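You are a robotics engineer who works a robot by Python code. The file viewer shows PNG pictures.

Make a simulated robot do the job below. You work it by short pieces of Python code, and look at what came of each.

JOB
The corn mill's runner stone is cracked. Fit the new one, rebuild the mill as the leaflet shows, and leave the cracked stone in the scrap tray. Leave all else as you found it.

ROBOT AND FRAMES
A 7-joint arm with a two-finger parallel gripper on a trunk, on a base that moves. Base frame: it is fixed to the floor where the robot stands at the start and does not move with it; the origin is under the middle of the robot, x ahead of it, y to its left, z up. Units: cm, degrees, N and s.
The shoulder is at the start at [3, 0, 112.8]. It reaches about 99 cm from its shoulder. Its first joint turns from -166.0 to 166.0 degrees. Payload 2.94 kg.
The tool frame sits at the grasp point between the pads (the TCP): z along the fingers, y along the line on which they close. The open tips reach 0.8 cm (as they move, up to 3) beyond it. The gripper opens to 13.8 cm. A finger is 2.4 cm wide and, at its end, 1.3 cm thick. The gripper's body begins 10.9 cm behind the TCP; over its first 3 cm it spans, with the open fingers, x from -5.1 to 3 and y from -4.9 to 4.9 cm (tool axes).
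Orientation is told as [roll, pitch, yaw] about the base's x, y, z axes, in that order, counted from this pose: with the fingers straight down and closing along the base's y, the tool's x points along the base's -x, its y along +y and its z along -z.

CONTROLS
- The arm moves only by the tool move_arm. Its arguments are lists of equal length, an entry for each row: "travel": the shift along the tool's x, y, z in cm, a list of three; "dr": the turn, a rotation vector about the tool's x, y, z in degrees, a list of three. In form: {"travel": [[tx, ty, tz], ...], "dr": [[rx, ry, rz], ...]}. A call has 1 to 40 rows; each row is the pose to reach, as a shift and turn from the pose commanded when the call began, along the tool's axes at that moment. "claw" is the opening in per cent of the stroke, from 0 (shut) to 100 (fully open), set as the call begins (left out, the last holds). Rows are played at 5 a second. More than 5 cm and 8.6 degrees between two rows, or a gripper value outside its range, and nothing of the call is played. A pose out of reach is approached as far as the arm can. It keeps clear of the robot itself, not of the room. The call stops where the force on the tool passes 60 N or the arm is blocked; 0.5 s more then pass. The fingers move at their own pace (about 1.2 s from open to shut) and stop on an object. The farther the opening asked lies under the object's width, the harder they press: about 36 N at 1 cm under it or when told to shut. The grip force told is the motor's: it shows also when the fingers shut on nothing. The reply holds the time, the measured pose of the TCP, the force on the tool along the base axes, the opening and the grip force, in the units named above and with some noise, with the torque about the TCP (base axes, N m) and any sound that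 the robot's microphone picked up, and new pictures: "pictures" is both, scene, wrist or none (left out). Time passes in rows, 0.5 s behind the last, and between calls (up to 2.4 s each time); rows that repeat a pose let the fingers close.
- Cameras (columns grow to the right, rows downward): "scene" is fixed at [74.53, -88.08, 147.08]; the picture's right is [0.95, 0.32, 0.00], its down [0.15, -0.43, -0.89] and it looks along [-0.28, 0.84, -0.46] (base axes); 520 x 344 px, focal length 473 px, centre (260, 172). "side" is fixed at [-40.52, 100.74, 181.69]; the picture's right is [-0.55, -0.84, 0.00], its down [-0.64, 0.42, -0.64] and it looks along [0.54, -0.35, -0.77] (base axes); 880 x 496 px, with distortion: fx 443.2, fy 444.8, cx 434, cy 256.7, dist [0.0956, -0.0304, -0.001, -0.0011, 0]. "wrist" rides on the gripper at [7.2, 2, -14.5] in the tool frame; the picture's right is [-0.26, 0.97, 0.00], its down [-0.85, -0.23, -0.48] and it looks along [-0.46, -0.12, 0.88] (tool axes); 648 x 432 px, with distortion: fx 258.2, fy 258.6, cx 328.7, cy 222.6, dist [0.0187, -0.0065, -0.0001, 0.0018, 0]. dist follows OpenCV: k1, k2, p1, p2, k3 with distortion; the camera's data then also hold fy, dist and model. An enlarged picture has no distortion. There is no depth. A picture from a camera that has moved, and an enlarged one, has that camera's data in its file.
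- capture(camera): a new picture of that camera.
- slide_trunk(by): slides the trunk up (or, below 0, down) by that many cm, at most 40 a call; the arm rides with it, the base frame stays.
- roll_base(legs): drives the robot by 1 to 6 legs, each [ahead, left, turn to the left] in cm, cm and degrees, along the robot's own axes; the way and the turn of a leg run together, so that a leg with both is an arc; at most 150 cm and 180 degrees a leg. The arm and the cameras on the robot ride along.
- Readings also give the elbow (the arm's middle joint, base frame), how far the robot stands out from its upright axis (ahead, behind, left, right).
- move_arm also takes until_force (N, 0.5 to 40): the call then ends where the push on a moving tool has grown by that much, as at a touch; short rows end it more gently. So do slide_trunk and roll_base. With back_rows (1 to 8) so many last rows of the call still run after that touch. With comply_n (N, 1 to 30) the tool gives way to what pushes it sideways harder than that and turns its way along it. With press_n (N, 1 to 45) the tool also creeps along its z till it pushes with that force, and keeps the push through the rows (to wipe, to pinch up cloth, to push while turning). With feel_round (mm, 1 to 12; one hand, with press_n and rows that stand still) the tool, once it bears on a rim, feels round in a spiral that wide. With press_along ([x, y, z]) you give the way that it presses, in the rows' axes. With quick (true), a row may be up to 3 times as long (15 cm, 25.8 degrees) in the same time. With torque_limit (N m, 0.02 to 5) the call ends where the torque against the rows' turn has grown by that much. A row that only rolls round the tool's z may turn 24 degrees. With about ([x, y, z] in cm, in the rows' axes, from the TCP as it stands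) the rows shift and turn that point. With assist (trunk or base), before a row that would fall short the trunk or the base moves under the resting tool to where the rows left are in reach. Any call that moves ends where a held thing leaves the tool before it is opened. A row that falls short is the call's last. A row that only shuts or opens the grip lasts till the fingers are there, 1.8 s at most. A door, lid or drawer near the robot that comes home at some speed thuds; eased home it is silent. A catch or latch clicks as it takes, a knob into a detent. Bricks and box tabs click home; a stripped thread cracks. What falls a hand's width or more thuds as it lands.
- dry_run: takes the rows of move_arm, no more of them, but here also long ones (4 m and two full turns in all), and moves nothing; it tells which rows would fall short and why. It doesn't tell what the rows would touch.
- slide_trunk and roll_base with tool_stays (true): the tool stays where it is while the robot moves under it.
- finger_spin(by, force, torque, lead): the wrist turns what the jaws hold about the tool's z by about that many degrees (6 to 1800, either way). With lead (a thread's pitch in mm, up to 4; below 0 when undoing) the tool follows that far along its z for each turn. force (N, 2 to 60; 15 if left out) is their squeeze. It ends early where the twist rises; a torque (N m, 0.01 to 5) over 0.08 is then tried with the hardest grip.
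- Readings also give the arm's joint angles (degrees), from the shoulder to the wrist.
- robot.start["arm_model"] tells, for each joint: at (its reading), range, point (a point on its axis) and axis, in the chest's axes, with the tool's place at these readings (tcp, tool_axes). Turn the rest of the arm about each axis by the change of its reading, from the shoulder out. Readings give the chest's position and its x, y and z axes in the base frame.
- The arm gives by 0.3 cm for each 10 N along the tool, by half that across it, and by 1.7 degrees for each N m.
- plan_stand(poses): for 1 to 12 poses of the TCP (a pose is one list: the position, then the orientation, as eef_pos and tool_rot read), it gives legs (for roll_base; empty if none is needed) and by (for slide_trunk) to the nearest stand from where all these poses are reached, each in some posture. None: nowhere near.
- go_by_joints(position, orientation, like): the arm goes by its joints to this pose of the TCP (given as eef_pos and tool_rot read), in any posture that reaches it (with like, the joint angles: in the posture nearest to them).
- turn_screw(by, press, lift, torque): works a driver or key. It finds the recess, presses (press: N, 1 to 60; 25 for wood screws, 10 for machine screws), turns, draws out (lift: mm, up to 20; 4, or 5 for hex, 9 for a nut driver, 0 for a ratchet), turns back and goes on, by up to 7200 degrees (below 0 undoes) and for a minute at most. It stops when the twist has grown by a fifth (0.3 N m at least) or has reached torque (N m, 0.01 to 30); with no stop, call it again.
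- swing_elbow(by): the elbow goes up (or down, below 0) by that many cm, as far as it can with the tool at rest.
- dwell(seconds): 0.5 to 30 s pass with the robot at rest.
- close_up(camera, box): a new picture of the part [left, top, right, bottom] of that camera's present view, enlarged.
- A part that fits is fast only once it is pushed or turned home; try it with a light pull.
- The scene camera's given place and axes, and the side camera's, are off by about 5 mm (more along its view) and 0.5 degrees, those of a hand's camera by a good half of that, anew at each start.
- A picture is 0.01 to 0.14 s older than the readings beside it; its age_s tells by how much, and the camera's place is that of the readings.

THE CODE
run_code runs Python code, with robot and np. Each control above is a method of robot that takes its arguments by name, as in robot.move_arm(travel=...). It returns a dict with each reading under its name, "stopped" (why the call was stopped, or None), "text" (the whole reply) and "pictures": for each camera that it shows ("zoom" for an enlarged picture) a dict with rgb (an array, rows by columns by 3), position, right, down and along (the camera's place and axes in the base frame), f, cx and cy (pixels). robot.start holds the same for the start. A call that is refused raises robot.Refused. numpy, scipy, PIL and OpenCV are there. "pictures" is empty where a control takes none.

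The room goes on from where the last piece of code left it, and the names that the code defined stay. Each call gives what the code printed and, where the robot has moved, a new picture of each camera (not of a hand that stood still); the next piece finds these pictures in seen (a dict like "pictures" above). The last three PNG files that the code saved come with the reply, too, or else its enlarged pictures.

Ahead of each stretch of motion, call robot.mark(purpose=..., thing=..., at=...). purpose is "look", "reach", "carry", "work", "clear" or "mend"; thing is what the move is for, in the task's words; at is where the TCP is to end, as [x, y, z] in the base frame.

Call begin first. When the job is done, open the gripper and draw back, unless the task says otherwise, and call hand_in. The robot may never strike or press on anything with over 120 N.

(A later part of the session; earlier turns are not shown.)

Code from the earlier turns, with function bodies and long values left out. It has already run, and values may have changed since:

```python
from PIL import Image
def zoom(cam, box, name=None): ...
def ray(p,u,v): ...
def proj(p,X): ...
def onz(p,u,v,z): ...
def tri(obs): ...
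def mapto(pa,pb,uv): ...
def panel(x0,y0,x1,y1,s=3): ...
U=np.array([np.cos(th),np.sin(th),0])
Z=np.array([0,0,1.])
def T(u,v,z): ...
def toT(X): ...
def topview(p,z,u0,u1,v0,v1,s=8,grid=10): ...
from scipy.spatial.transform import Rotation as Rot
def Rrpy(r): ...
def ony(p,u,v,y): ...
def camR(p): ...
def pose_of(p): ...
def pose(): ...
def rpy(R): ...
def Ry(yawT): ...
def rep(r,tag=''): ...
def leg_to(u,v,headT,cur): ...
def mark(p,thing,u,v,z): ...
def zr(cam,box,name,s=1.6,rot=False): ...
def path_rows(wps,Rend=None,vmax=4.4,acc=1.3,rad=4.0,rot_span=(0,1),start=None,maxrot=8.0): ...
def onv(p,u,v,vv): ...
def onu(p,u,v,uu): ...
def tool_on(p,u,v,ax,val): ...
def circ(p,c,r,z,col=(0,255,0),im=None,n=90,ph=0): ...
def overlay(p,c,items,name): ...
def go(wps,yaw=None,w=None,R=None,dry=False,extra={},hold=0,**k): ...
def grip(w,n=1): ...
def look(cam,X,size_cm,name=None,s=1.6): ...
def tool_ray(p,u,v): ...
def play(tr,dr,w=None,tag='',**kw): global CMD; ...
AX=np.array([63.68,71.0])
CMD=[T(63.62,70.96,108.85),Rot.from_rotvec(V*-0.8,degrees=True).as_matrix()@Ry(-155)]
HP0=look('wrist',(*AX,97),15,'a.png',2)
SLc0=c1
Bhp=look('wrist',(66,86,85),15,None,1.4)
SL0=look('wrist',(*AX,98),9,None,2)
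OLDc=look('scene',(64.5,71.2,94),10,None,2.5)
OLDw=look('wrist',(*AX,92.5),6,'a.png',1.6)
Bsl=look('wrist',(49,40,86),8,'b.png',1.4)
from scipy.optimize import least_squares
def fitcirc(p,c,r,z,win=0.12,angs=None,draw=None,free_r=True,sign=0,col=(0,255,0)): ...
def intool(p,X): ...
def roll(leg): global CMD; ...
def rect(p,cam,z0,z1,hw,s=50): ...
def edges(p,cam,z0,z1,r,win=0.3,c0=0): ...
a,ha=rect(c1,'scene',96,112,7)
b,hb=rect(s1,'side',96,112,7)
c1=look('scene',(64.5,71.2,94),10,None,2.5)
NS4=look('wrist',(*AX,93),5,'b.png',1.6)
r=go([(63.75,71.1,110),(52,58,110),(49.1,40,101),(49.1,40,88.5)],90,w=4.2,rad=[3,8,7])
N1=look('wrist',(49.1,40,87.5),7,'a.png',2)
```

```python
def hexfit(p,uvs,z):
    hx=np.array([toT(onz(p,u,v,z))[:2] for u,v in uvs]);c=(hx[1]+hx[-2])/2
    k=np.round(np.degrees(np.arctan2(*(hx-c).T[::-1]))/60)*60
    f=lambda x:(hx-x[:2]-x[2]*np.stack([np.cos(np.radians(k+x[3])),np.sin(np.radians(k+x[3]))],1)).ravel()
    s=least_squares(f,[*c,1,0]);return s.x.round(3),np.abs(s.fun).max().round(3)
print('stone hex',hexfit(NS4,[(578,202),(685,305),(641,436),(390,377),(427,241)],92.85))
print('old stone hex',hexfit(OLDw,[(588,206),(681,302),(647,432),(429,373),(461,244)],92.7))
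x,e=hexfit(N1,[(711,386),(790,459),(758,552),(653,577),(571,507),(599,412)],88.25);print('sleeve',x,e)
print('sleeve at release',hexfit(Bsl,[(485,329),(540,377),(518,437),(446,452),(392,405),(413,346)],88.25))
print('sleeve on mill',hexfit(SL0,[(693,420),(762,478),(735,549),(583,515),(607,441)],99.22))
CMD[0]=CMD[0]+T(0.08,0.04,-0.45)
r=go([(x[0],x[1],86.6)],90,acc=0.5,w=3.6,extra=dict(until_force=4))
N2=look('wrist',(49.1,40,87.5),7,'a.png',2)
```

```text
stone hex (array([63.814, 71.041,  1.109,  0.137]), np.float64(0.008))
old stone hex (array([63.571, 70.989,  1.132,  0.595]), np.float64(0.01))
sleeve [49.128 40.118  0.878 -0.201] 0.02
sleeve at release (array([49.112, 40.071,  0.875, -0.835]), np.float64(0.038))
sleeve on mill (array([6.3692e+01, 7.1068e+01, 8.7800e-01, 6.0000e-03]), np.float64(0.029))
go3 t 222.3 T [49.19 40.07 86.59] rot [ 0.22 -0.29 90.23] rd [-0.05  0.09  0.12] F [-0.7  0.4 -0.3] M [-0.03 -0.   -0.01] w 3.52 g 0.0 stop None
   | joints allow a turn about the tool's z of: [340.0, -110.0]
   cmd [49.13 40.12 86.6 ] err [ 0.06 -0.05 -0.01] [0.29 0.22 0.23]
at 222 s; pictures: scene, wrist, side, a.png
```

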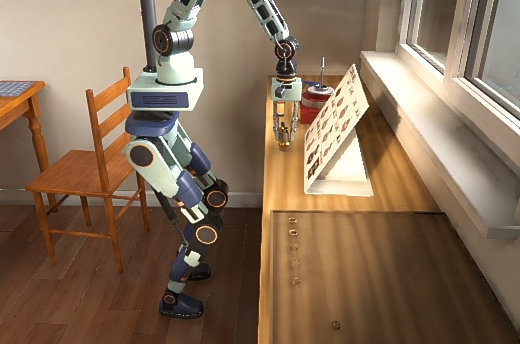

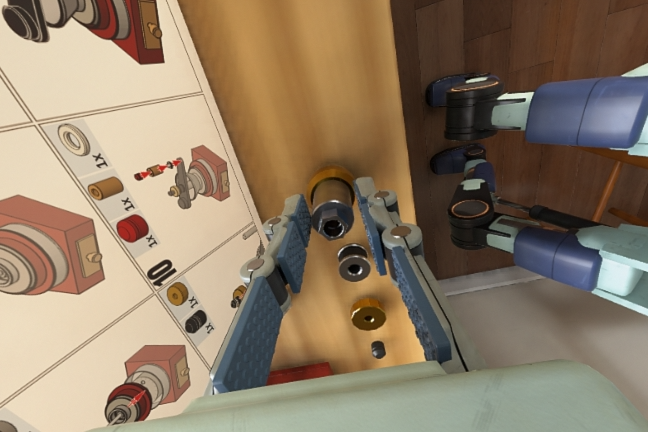

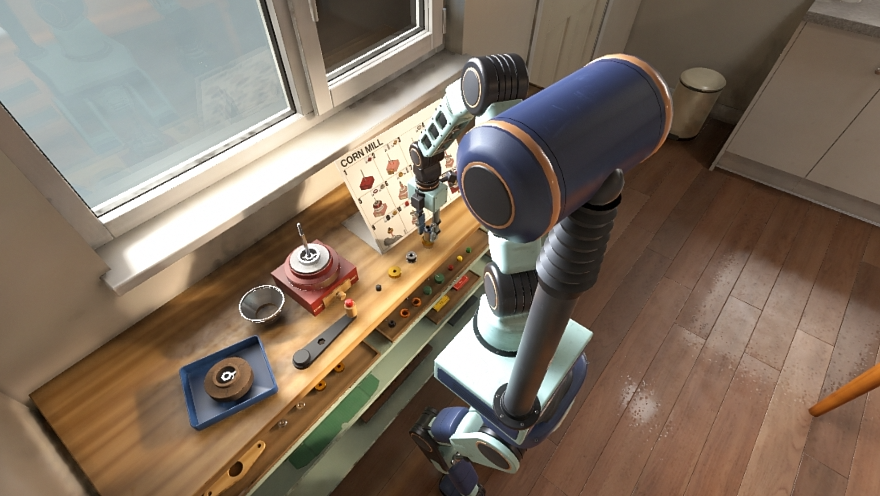

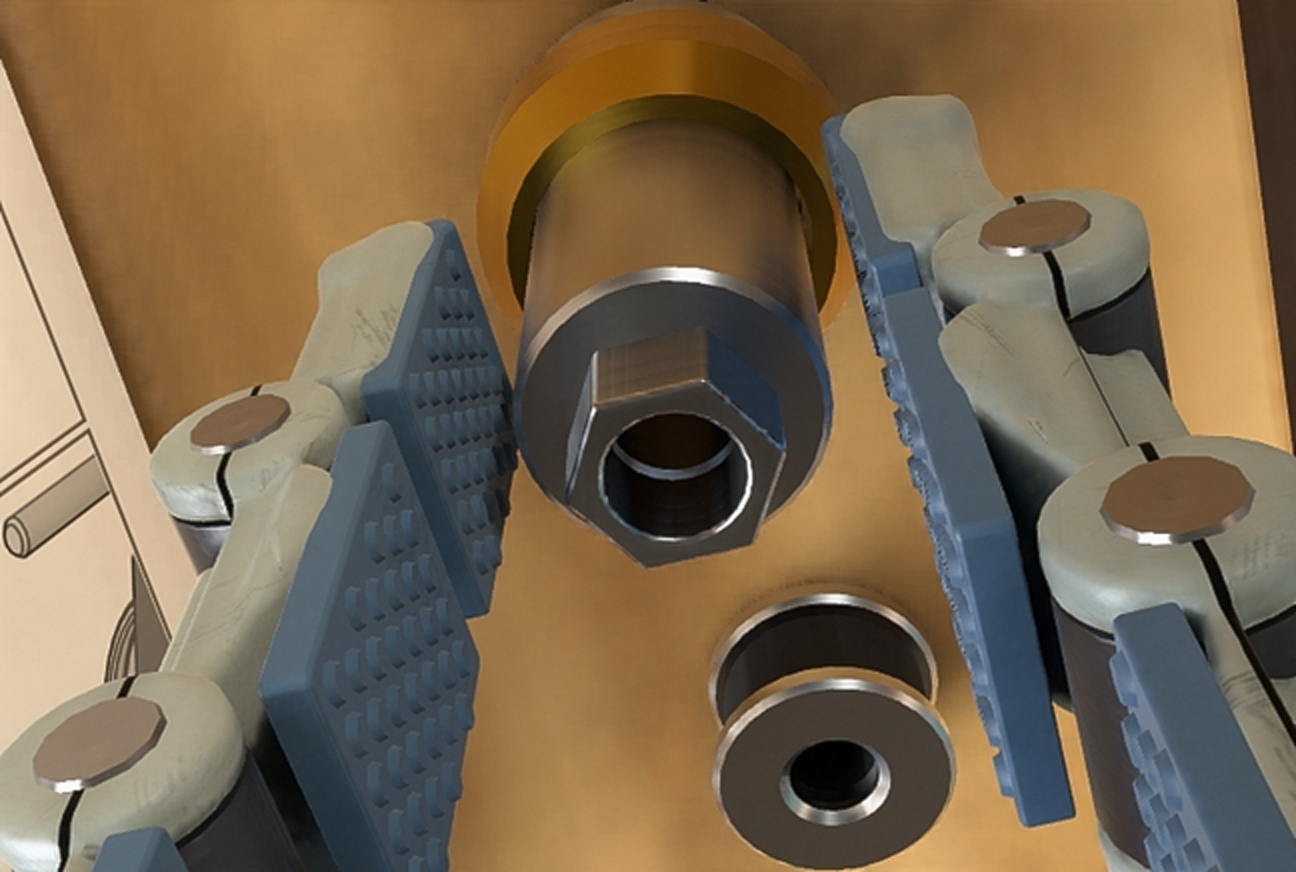

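```python
r=grip(1.7)
mark('carry','the drive sleeve with its brass collar',63.7,71,97.5)
r=go([(49.13,40.12,103),(52,58,112.6),(63.68,70.98,112.6),(63.68,70.98,111.2)],90.2,rad=[8,8,1.2],acc=1.0,vmax=4)
def offs(zr,r,zs=None,rs=None,win=0.25,show=True,hw=5):
    zc=(zr[0]+zr[1])/2
    c=look('scene',(64.5,71.2,zc-1),14,None,2.5);s=look('side',(63.8,71.2,zc-1),18,None,1.5)
    a=edges(c,'scene',*zr,r,win);b=edges(s,'side',*(zs or zr),rs or r,win)
    d=np.linalg.solve(np.array([ha,hb]),[a[0]+0.01,b[0]-0.03]);print('scene',a,'side',b,'offset uv',d.round(3))
    if show:
        A,_=rect(c,'scene',zc-6,zc+5,hw,70);Bm,_=rect(s,'side',zc-6,zc+5,hw,70)
        for im in (A,Bm): im[::2,hw*70]=(0,255,0)
        Image.fromarray(np.hstack([A,Bm])).save('c.png')
    return d
d=offs((106.9,107.6),1.98)
N2=look('wrist',(*AX,109),11,'a.png',2)
```

```text
grip t 223.2 T [49.18 40.07 86.57] rot [ 0.23 -0.28 90.23] rd [-0.04  0.09  0.12] F [-0.1 -0.9  0.6] M [ 0.01 -0.01 -0.03] w 2.54 g 28.4 stop None
   | mean force: [-0.04, -0.18, 0.09]
   | joints allow a turn about the tool's z of: [340.0, -110.0]
   cmd [49.13 40.12 86.6 ] err [ 0.05 -0.05 -0.03] [0.28 0.23 0.23]
go17 t 227.0 T [ 63.67  70.82 111.49] rot [ 0.12 -0.34 90.21] rd [0.12 0.05 0.02] F [ 0.6 -0.2 -1.6] M [-0.03 -0.01 -0.03] w 2.54 g 27.8 stop None
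   | joints allow a turn about the tool's z of: [260.0, -130.0]
   cmd [ 63.68  70.98 111.2 ] err [-0.01 -0.16  0.29] [0.33 0.12 0.01]
scene (np.float64(0.045), np.float64(1.975)) side (np.float64(0.01), np.float64(1.8)) offset uv [ 0.055 -0.006]
at 227 s; pictures: scene, wrist, side, c.png, a.png
```

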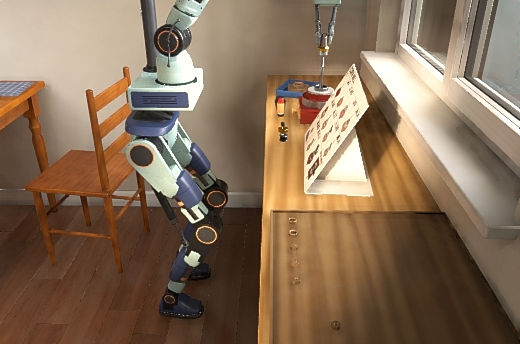

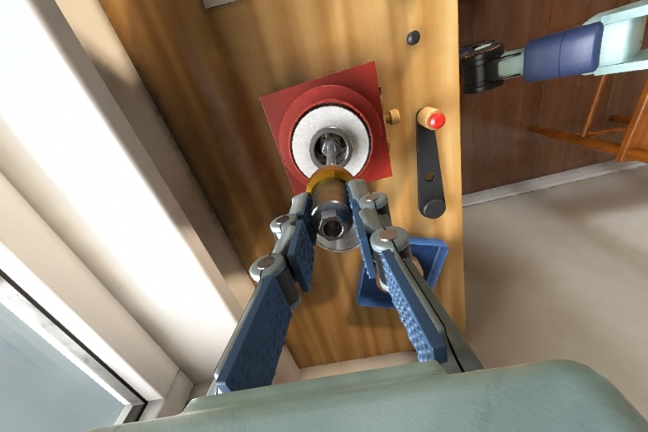

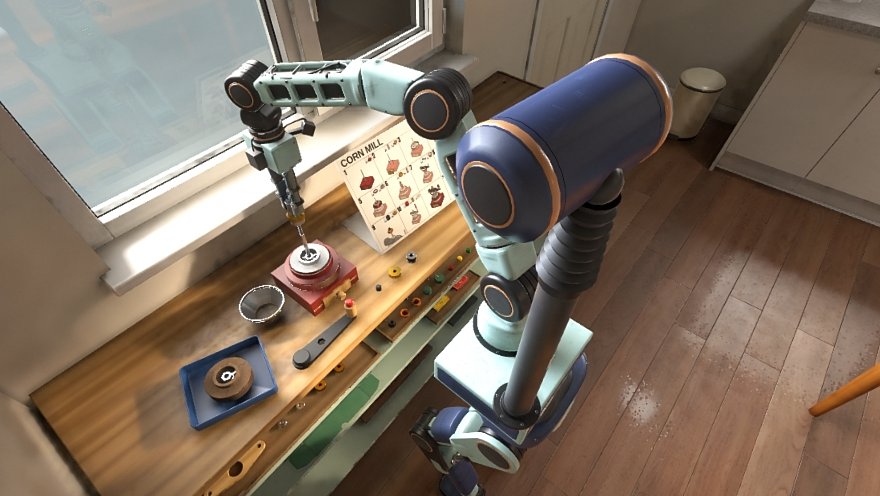

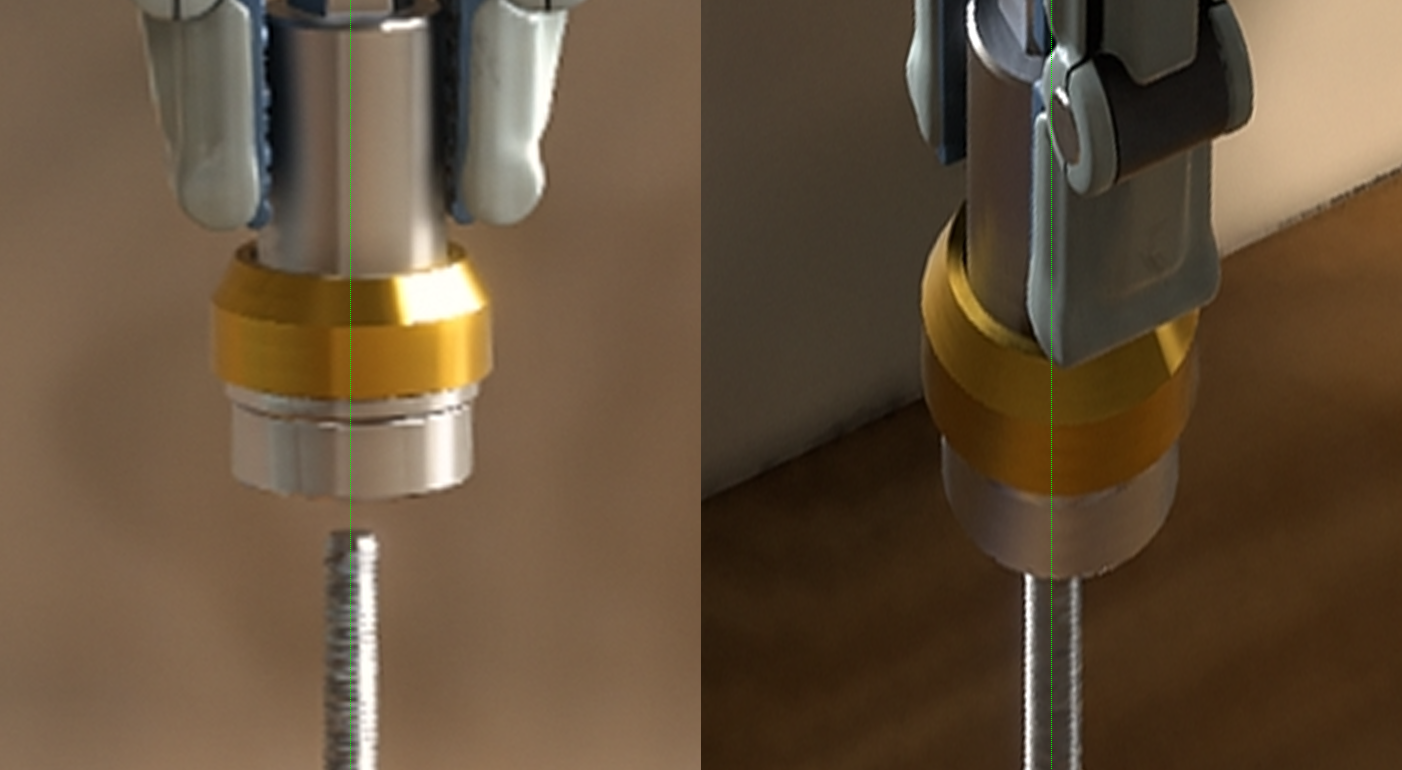

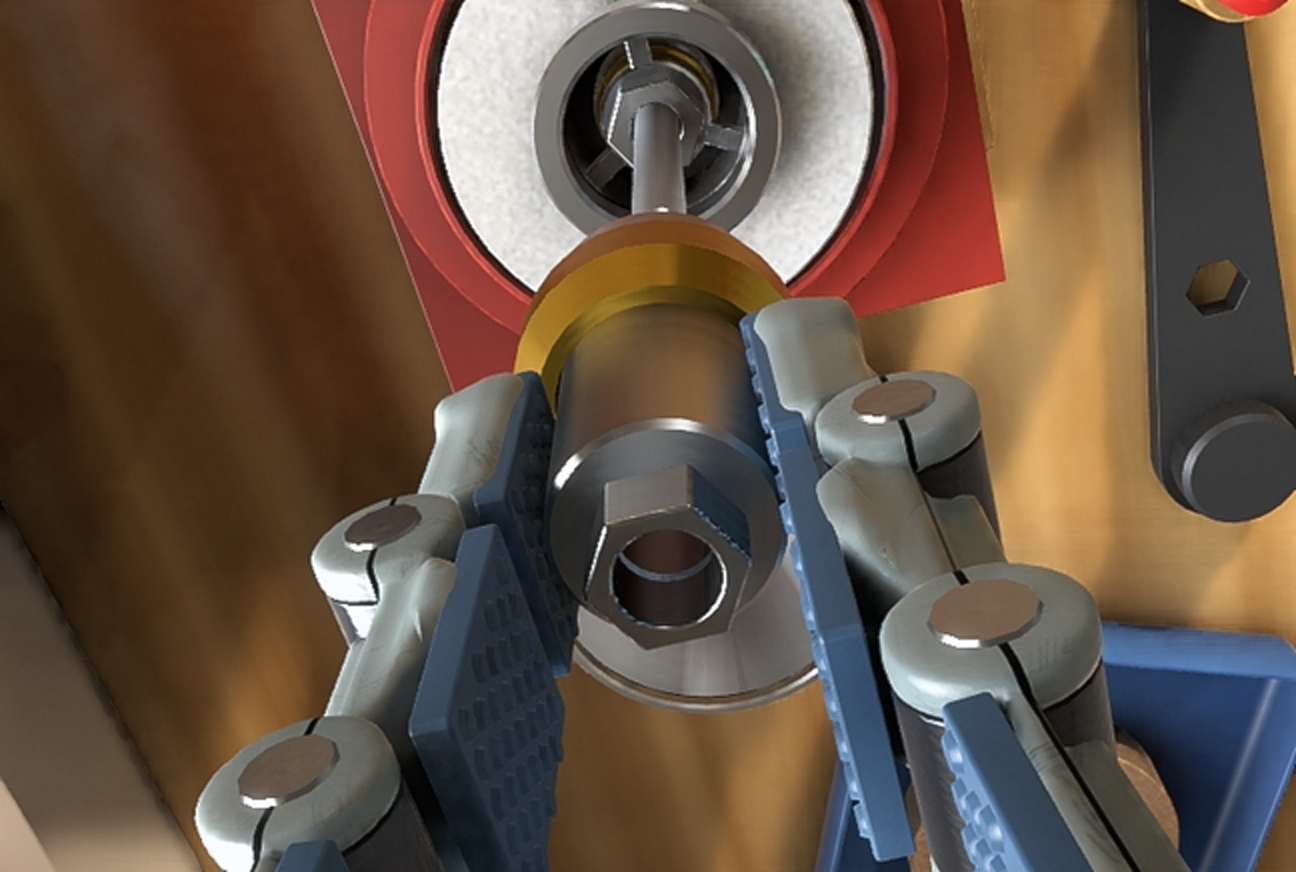

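```python
CMD[1]=Rot.from_rotvec(U*0.28,degrees=True).as_matrix()@CMD[1]
print('sleeve',hexfit(N2,[(691,503),(751,560),(727,630),(645,650),(585,595),(607,523)],111.49+1.68))
r=go([(63.67,71.08,110.4),(63.67,71.08,103)],acc=0.25,vmax=0.45,rad=0.5,extra=dict(until_force=5))
if not r['stopped']:
    r=go([(63.67,71.08,98.9)],acc=0.5,vmax=0.5,extra=dict(until_force=5))
zc=toT(pose()[0])[2]
d=offs((zc-4.3,zc-3.7),1.98,win=0.15)
N2=look('wrist',(*AX,98),9,'a.png',2)
```

```text
sleeve (array([63.65 , 70.746,  0.874, -0.564]), np.float64(0.023))
go20 t 231.5 T [ 63.65  70.98 103.39] rot [-0.18 -0.3  90.56] rd [ 0.09  0.06 -0.04] F [ 3.1  1.3 -0.9] M [-0.04 -0.09  0.  ] w 2.54 g 28.0 stop None
   | joints allow a turn about the tool's z of: [290.0, -130.0]
   cmd [ 63.67  71.08 103.  ] err [-0.02 -0.1   0.39] [ 0.02 -0.18  0.36]
go9 t 233.7 T [63.7  71.06 99.13] rot [ 1.000e-02 -4.500e-01  9.072e+01] rd [0.01 0.06 0.01] F [ 3.5 -0.4 -1. ] M [ 0.02 -0.01 -0.01] w 2.54 g 27.8 stop None
   | joints allow a turn about the tool's z of: [290.0, -130.0]
   cmd [63.67 71.08 98.9 ] err [ 0.03 -0.02  0.23] [0.17 0.02 0.52]
scene (np.float64(-0.09), np.float64(1.92)) side (np.float64(0.02), np.float64(1.96)) offset uv [-0.075  0.05 ]
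at 234 s; pictures: scene, wrist, side, c.png, a.png
```

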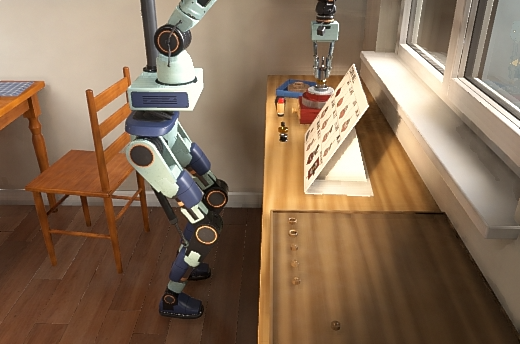

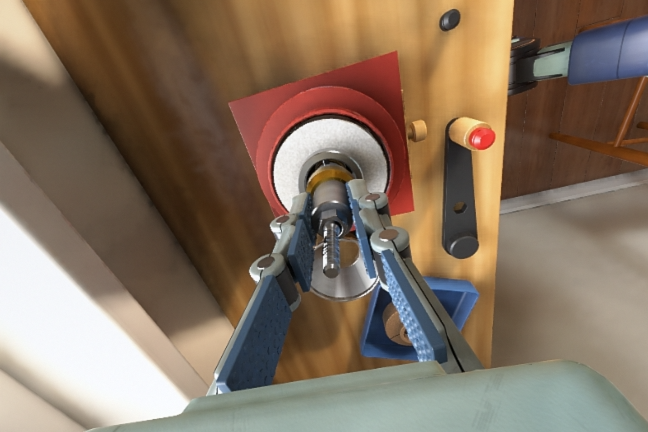

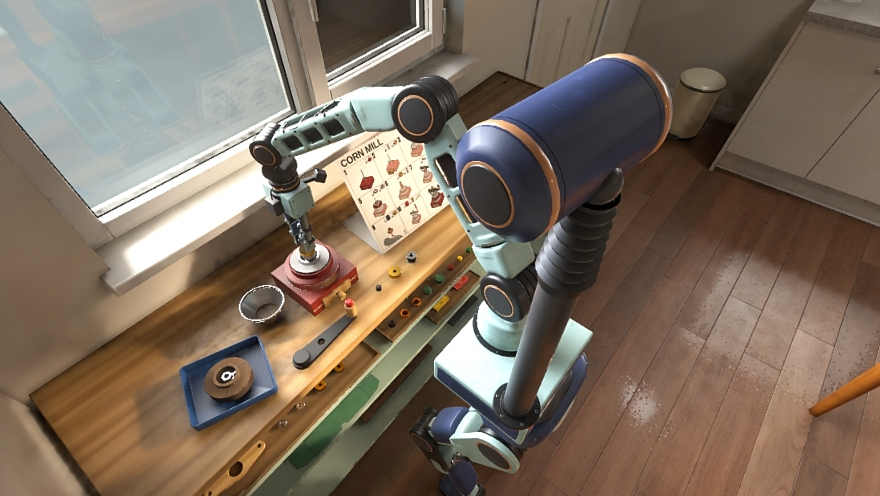

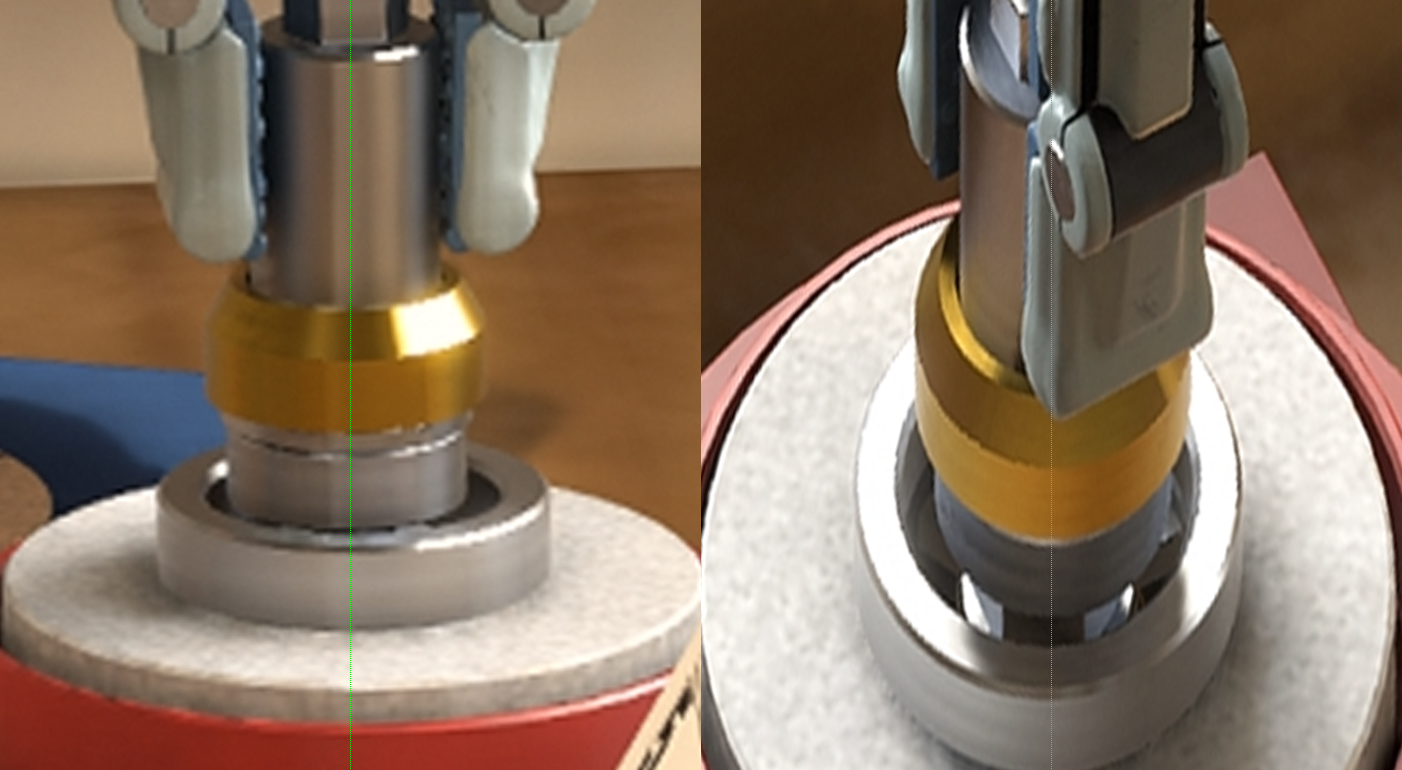

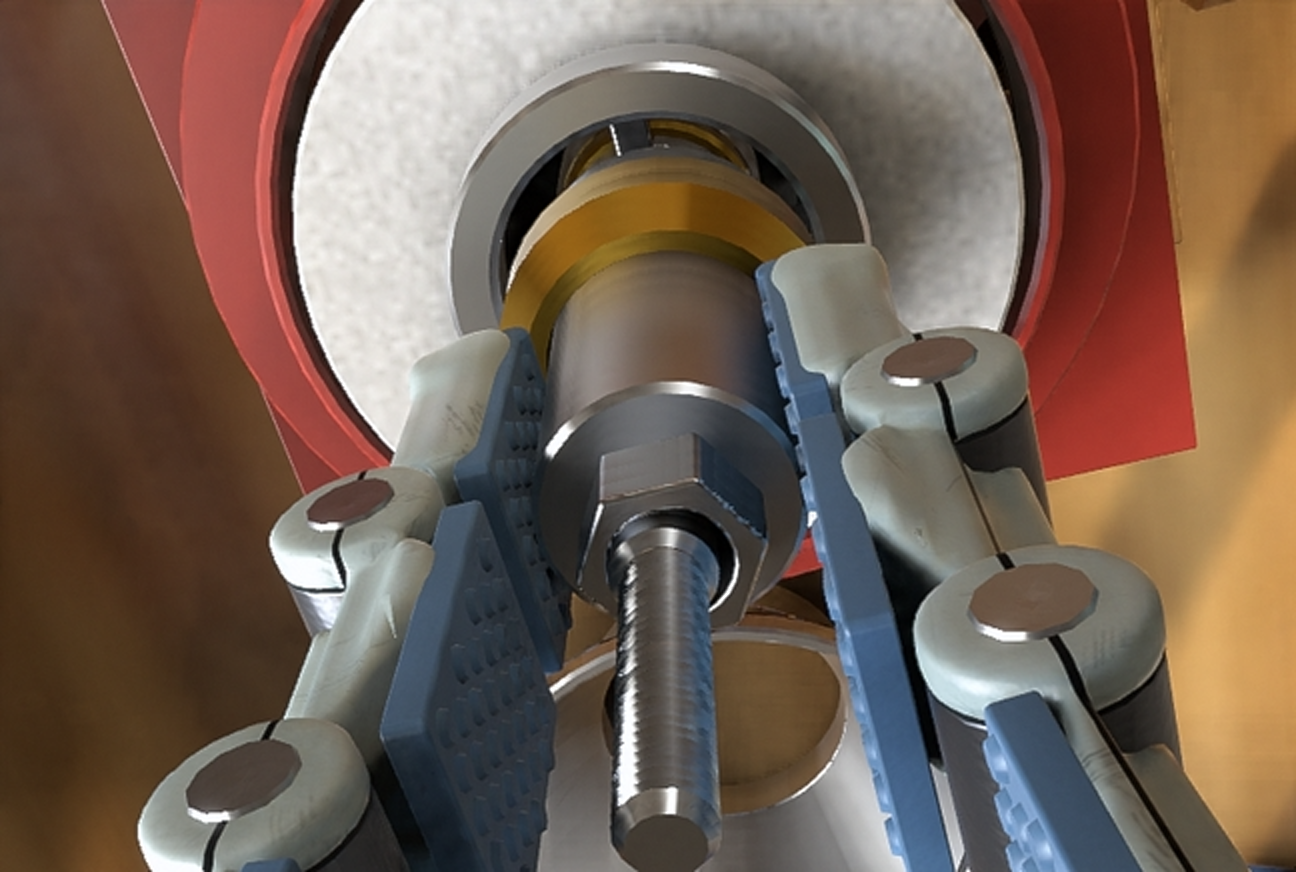

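```python
r=go([(63.82,71.07,98.65),(63.82,71.07,96.8)],acc=0.2,vmax=0.2,rad=0.1,extra=dict(until_force=6))
c1=look('scene',(64.5,71.2,97),16,None,2.5)
Image.fromarray(np.hstack([SLc0['rgb'][:,300:1000],c1['rgb'][:,300:1000]])).save('c.png')
N2=look('wrist',(*AX,98),9,'a.png',2)
```

```text
go11 t 236.5 T [63.75 70.91 97.63] rot [-9.000e-02 -2.600e-01  9.066e+01] rd [ 0.04  0.2  -0.03] F [0.8 0.1 0.7] M [0.03 0.01 0.01] w 2.54 g 28.5 stop stopped in row 11: the force on the tool changed by as much as was asked; the commanded pose now lies on the row's line, as far along as the tool got
   | joints allow a turn about the tool's z of: [290.0, -130.0]
   | stopped in row 11: the force on the tool changed by as much as was asked; the commanded pose now lies on the row's line, as far along as the tool got
   cmd [63.82 71.07 97.63] err [-0.07 -0.16  0.  ] [-0.02 -0.09  0.46]
at 237 s; pictures: scene, wrist, side, c.png, a.png
```

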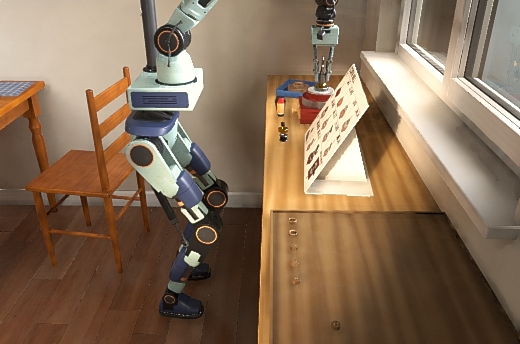

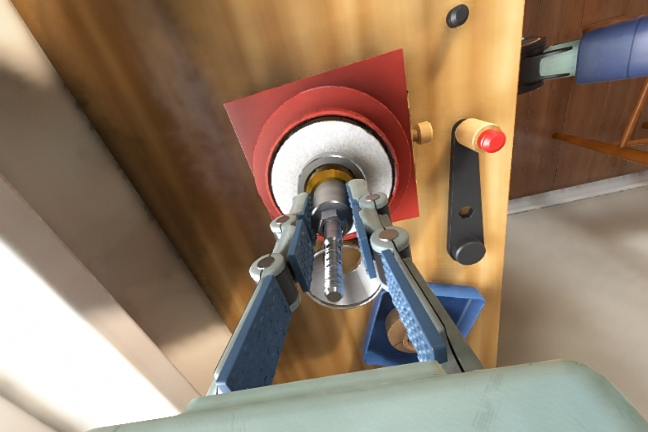

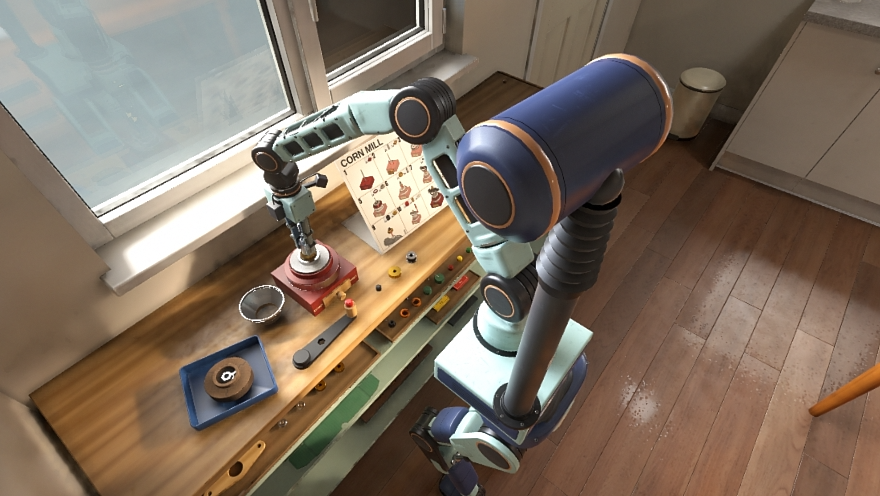

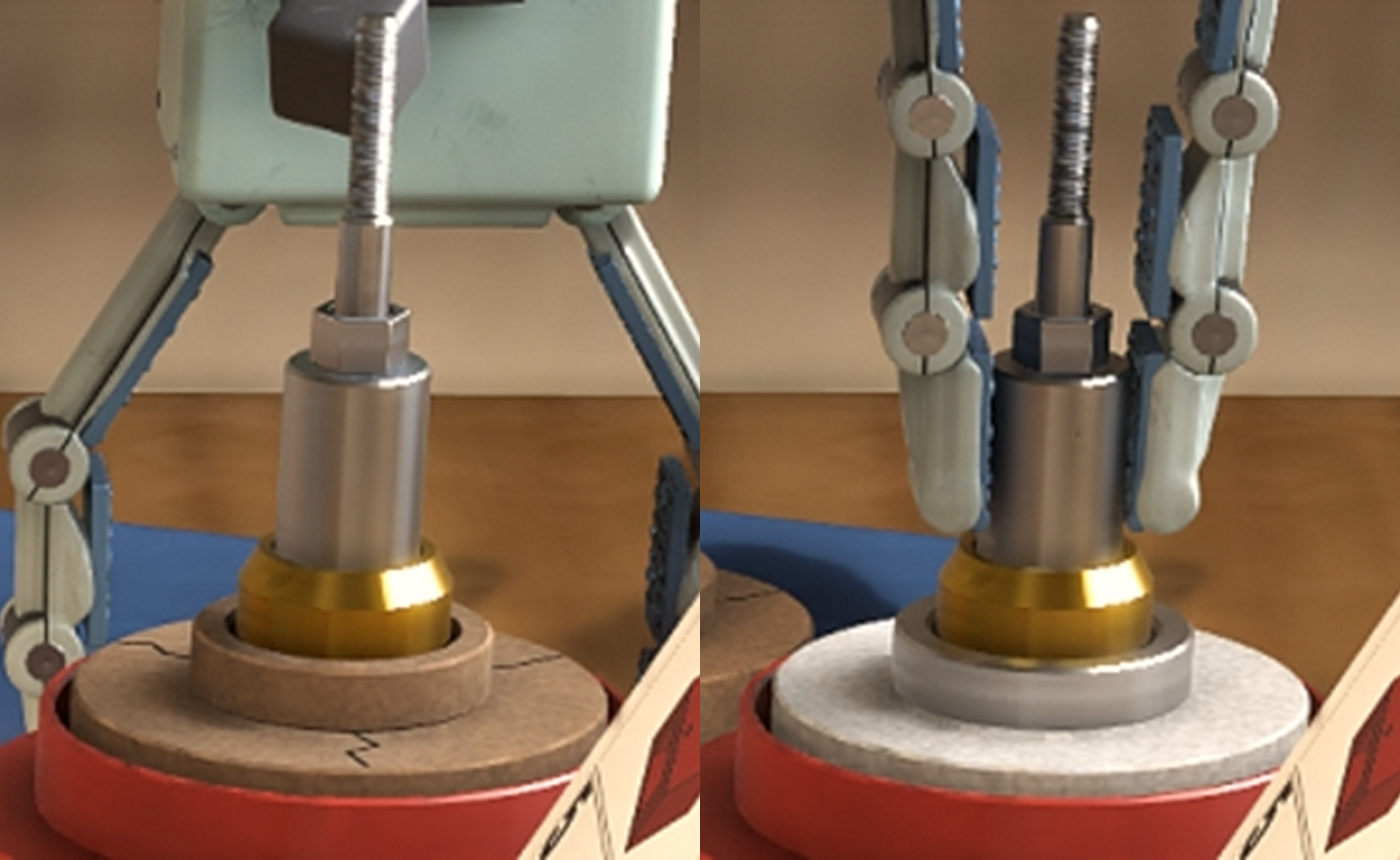

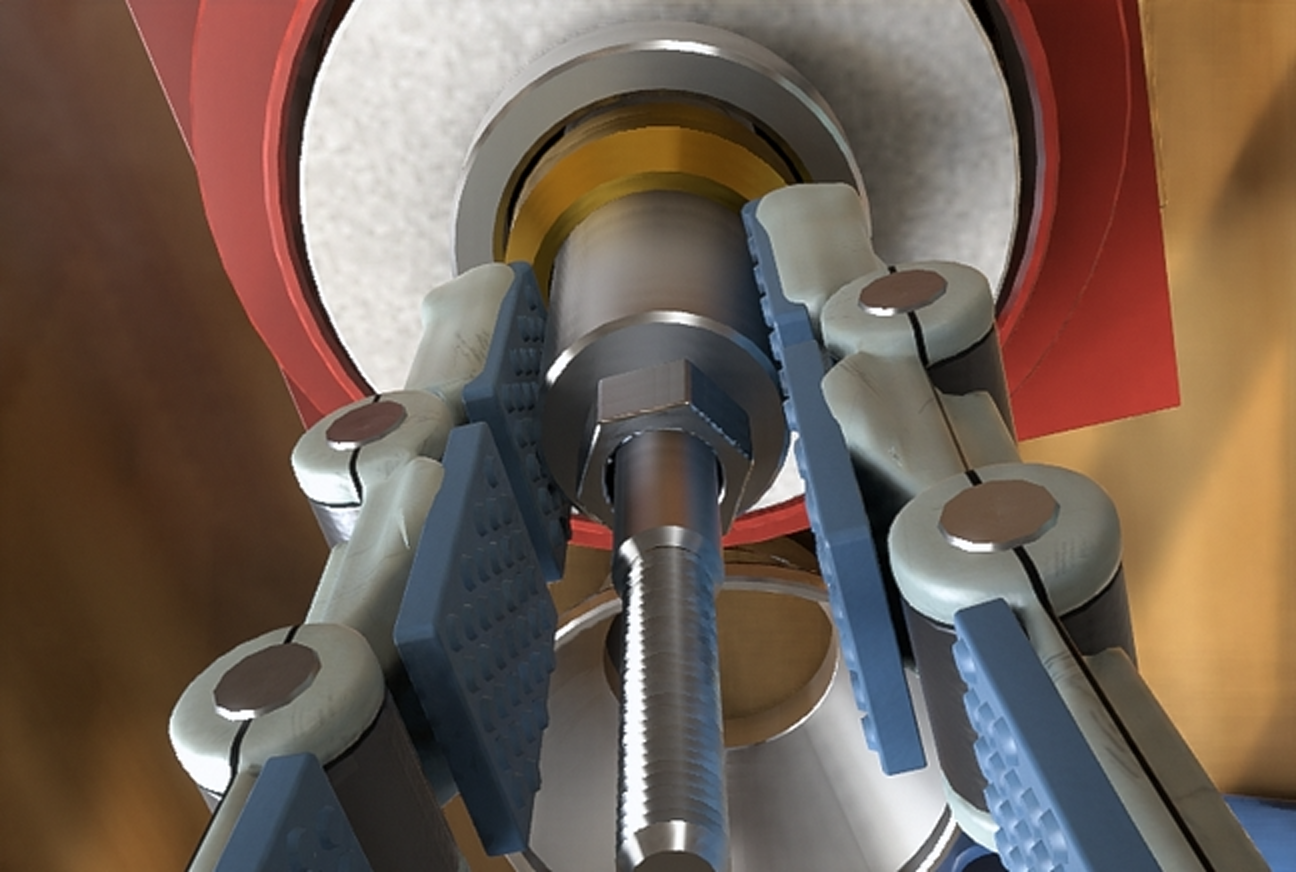

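```python
CMD[1]=Rot.from_rotvec(Z*0.35,degrees=True).as_matrix()@CMD[1]
mark('clear','the drive sleeve with its brass collar',63.8,71.07,109)
grip(3.8)
SL2=look('wrist',(*AX,99),5,'b.png',1.6)
mark('reach','the hopper',65.95,86,85.9)
r=go([(63.8,71.07,110),(66,86.1,110),(66,86.1,88.5)],90,w=12.8,rad=[3,7])
N1=look('wrist',(66,86,86),15,'a.png',2)
for p,c0,z in ((HP0,AX+[0.15,-0.05],97.6),(Bhp,(66,86),86.2),(N1,(66,86),86.2)):
    c,r_,q=fitcirc(p,c0,5.45,z,win=0.3,angs=np.arange(-20,170,3),sign=-1);print(c,r_,q,intool(p,(*c,z)))
```

```text
grip t 237.1 T [63.67 71.08 97.6 ] rot [ 0.11 -0.4  90.56] rd [-0.06 -0.05  0.05] F [ 0.9  0.8 -0.1] M [ 0.01 -0.   -0.01] w 3.82 g 0.0 stop None
   | mean force: [0.47, 0.07, 0.35]
   | joints allow a turn about the tool's z of: [290.0, -130.0]
   cmd [63.82 71.07 97.63] err [-0.15  0.01 -0.03] [0.11 0.11 0.01]
go13 t 240.1 T [65.61 85.95 88.51] rot [ 0.13 -0.1  90.16] rd [ 0.07  0.06 -0.03] F [0.2 0.4 0.4] M [-0.01  0.01 -0.02] w 12.79 g 0.0 stop None
   | joints allow a turn about the tool's z of: [260.0, -140.0]
   cmd [66.  86.1 88.5] err [-0.39 -0.15  0.01] [0.1  0.13 0.16]
[63.97413946 71.16993854] 5.333597556037721 0.6545454545454545 [-0.25011548 -0.13106184 -0.29171669]
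[66.04962979 86.11160583] 5.364548854196925 0.6458333333333334 [ 0.02063805 -0.14593179 -0.37508517]
[66.11147263 86.270674  ] 5.324695522355857 0.6037735849056604 [-0.31754591 -0.5088343   2.30772333]
at 240 s; pictures: scene, wrist, side, b.png, a.png
```

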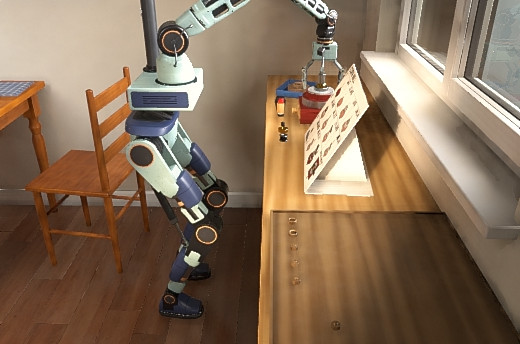

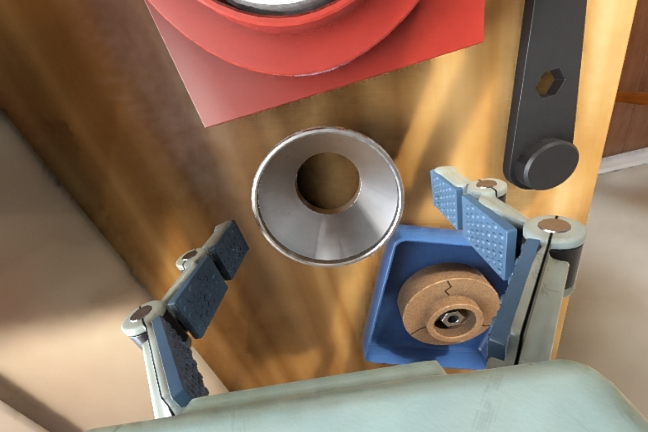

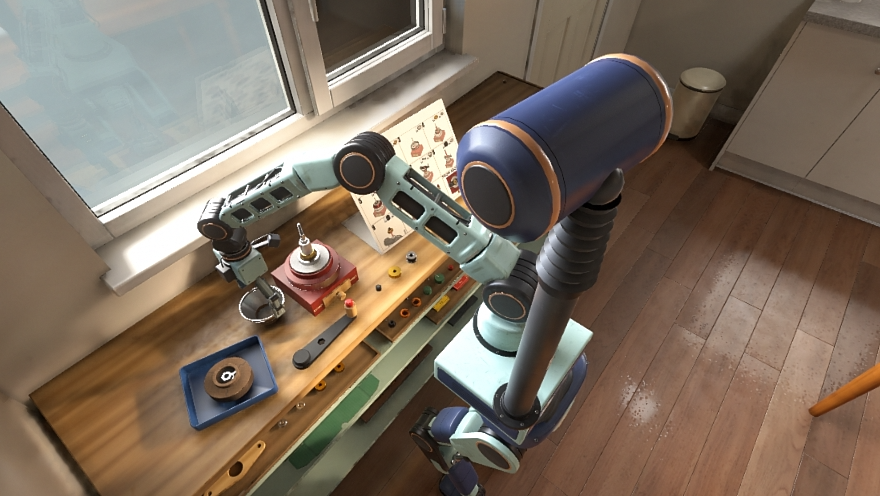

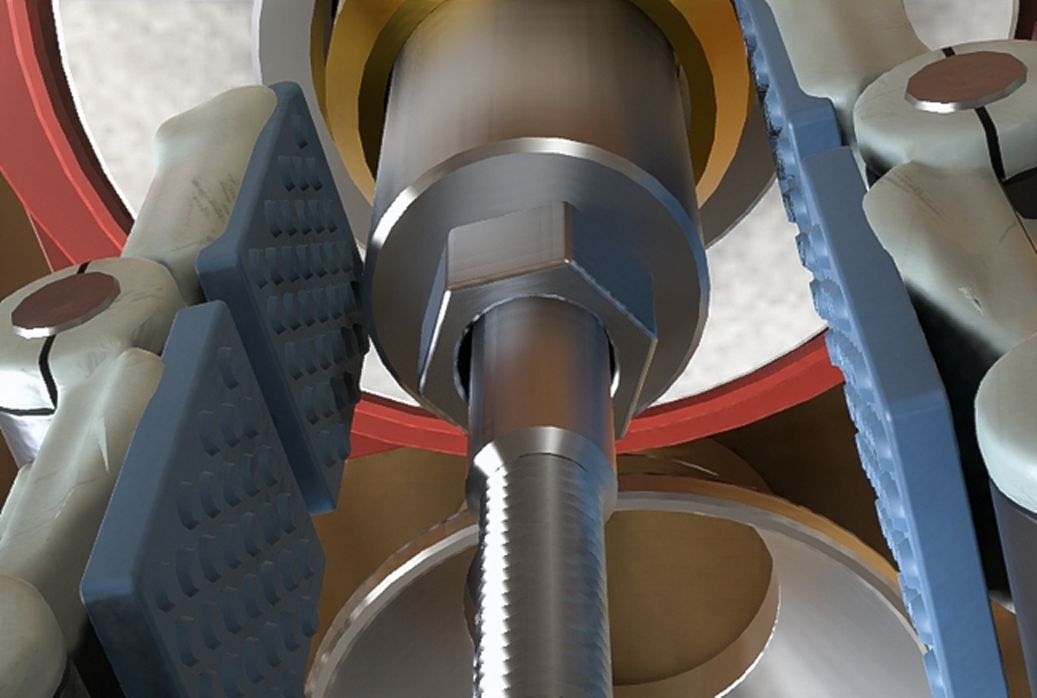

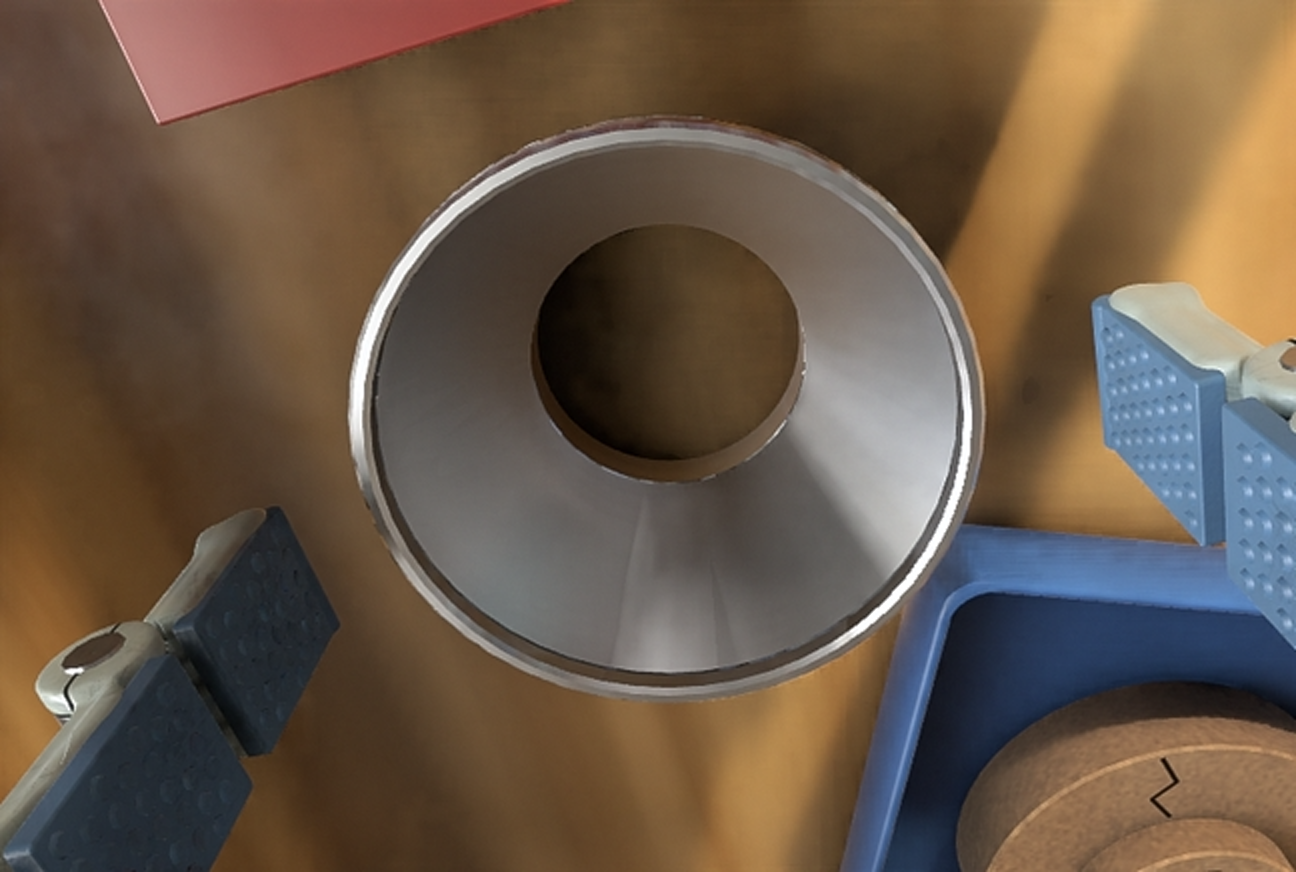

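```python
print('sleeve hex',hexfit(SL2,[(570,262),(657,340),(623,435),(419,390),(449,291)],99.35))
CMD[0]=CMD[0]+T(-0.25,-0.08,0)
r=go([(66.05,86.14,85.95)],acc=0.6,extra=dict(until_force=4))
r=grip(10.2)
mark('carry','the hopper',63.75,71,97.35)
r=go([(66.05,86.14,113.2),(63.75,70.97,113.2),(63.75,70.97,103)],90,rad=[5,3.5],acc=0.9,vmax=3.6)
zc=toT(pose()[0])[2]
d=offs((zc-5.1,zc-4.3),3.2,zs=(zc-0.25,zc+0.2),rs=5.5,hw=6)
N2=look('wrist',(*AX,102),15,'a.png',2)
```

```text
sleeve hex (array([63.761, 71.001,  0.862,  0.319]), np.float64(0.021))
go4 t 241.7 T [66.04 85.98 85.73] rot [ 1.200e-01 -7.000e-02  9.018e+01] rd [0.06 0.19 0.08] F [-0.8 -0.6 -0.2] M [-0.01 -0.02  0.02] w 12.79 g 0.1 stop None
   | joints allow a turn about the tool's z of: [260.0, -140.0]
   cmd [66.05 86.14 85.95] err [-0.01 -0.16 -0.23] [0.07 0.12 0.18]
grip t 242.4 T [65.94 86.13 85.75] rot [ 0.28 -0.14 90.14] rd [0.14 0.05 0.13] F [-0.1 -0.7  0.5] M [-0.03  0.04 -0.03] w 10.84 g 21.9 stop None
   | mean force: [0.12, -0.18, 0.5]
   | joints allow a turn about the tool's z of: [260.0, -140.0]
   cmd [66.05 86.14 85.95] err [-0.11 -0.01 -0.2 ] [0.14 0.28 0.14]
go17 t 246.3 T [ 63.67  70.75 102.58] rot [ 0.12 -0.23 90.11] rd [0.16 0.11 0.12] F [ 0.3  0.7 -1.4] M [-0.01  0.04 -0.01] w 10.84 g 21.5 stop None
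   | joints allow a turn about the tool's z of: [290.0, -130.0]
   cmd [ 63.75  70.97 103.  ] err [-0.08 -0.22 -0.42] [0.22 0.12 0.11]
scene (np.float64(0.095), np.float64(3.235)) side (np.float64(0.16), np.float64(5.42)) offset uv [ 0.084 -0.189]
at 246 s; pictures: scene, wrist, side, c.png, a.png
```

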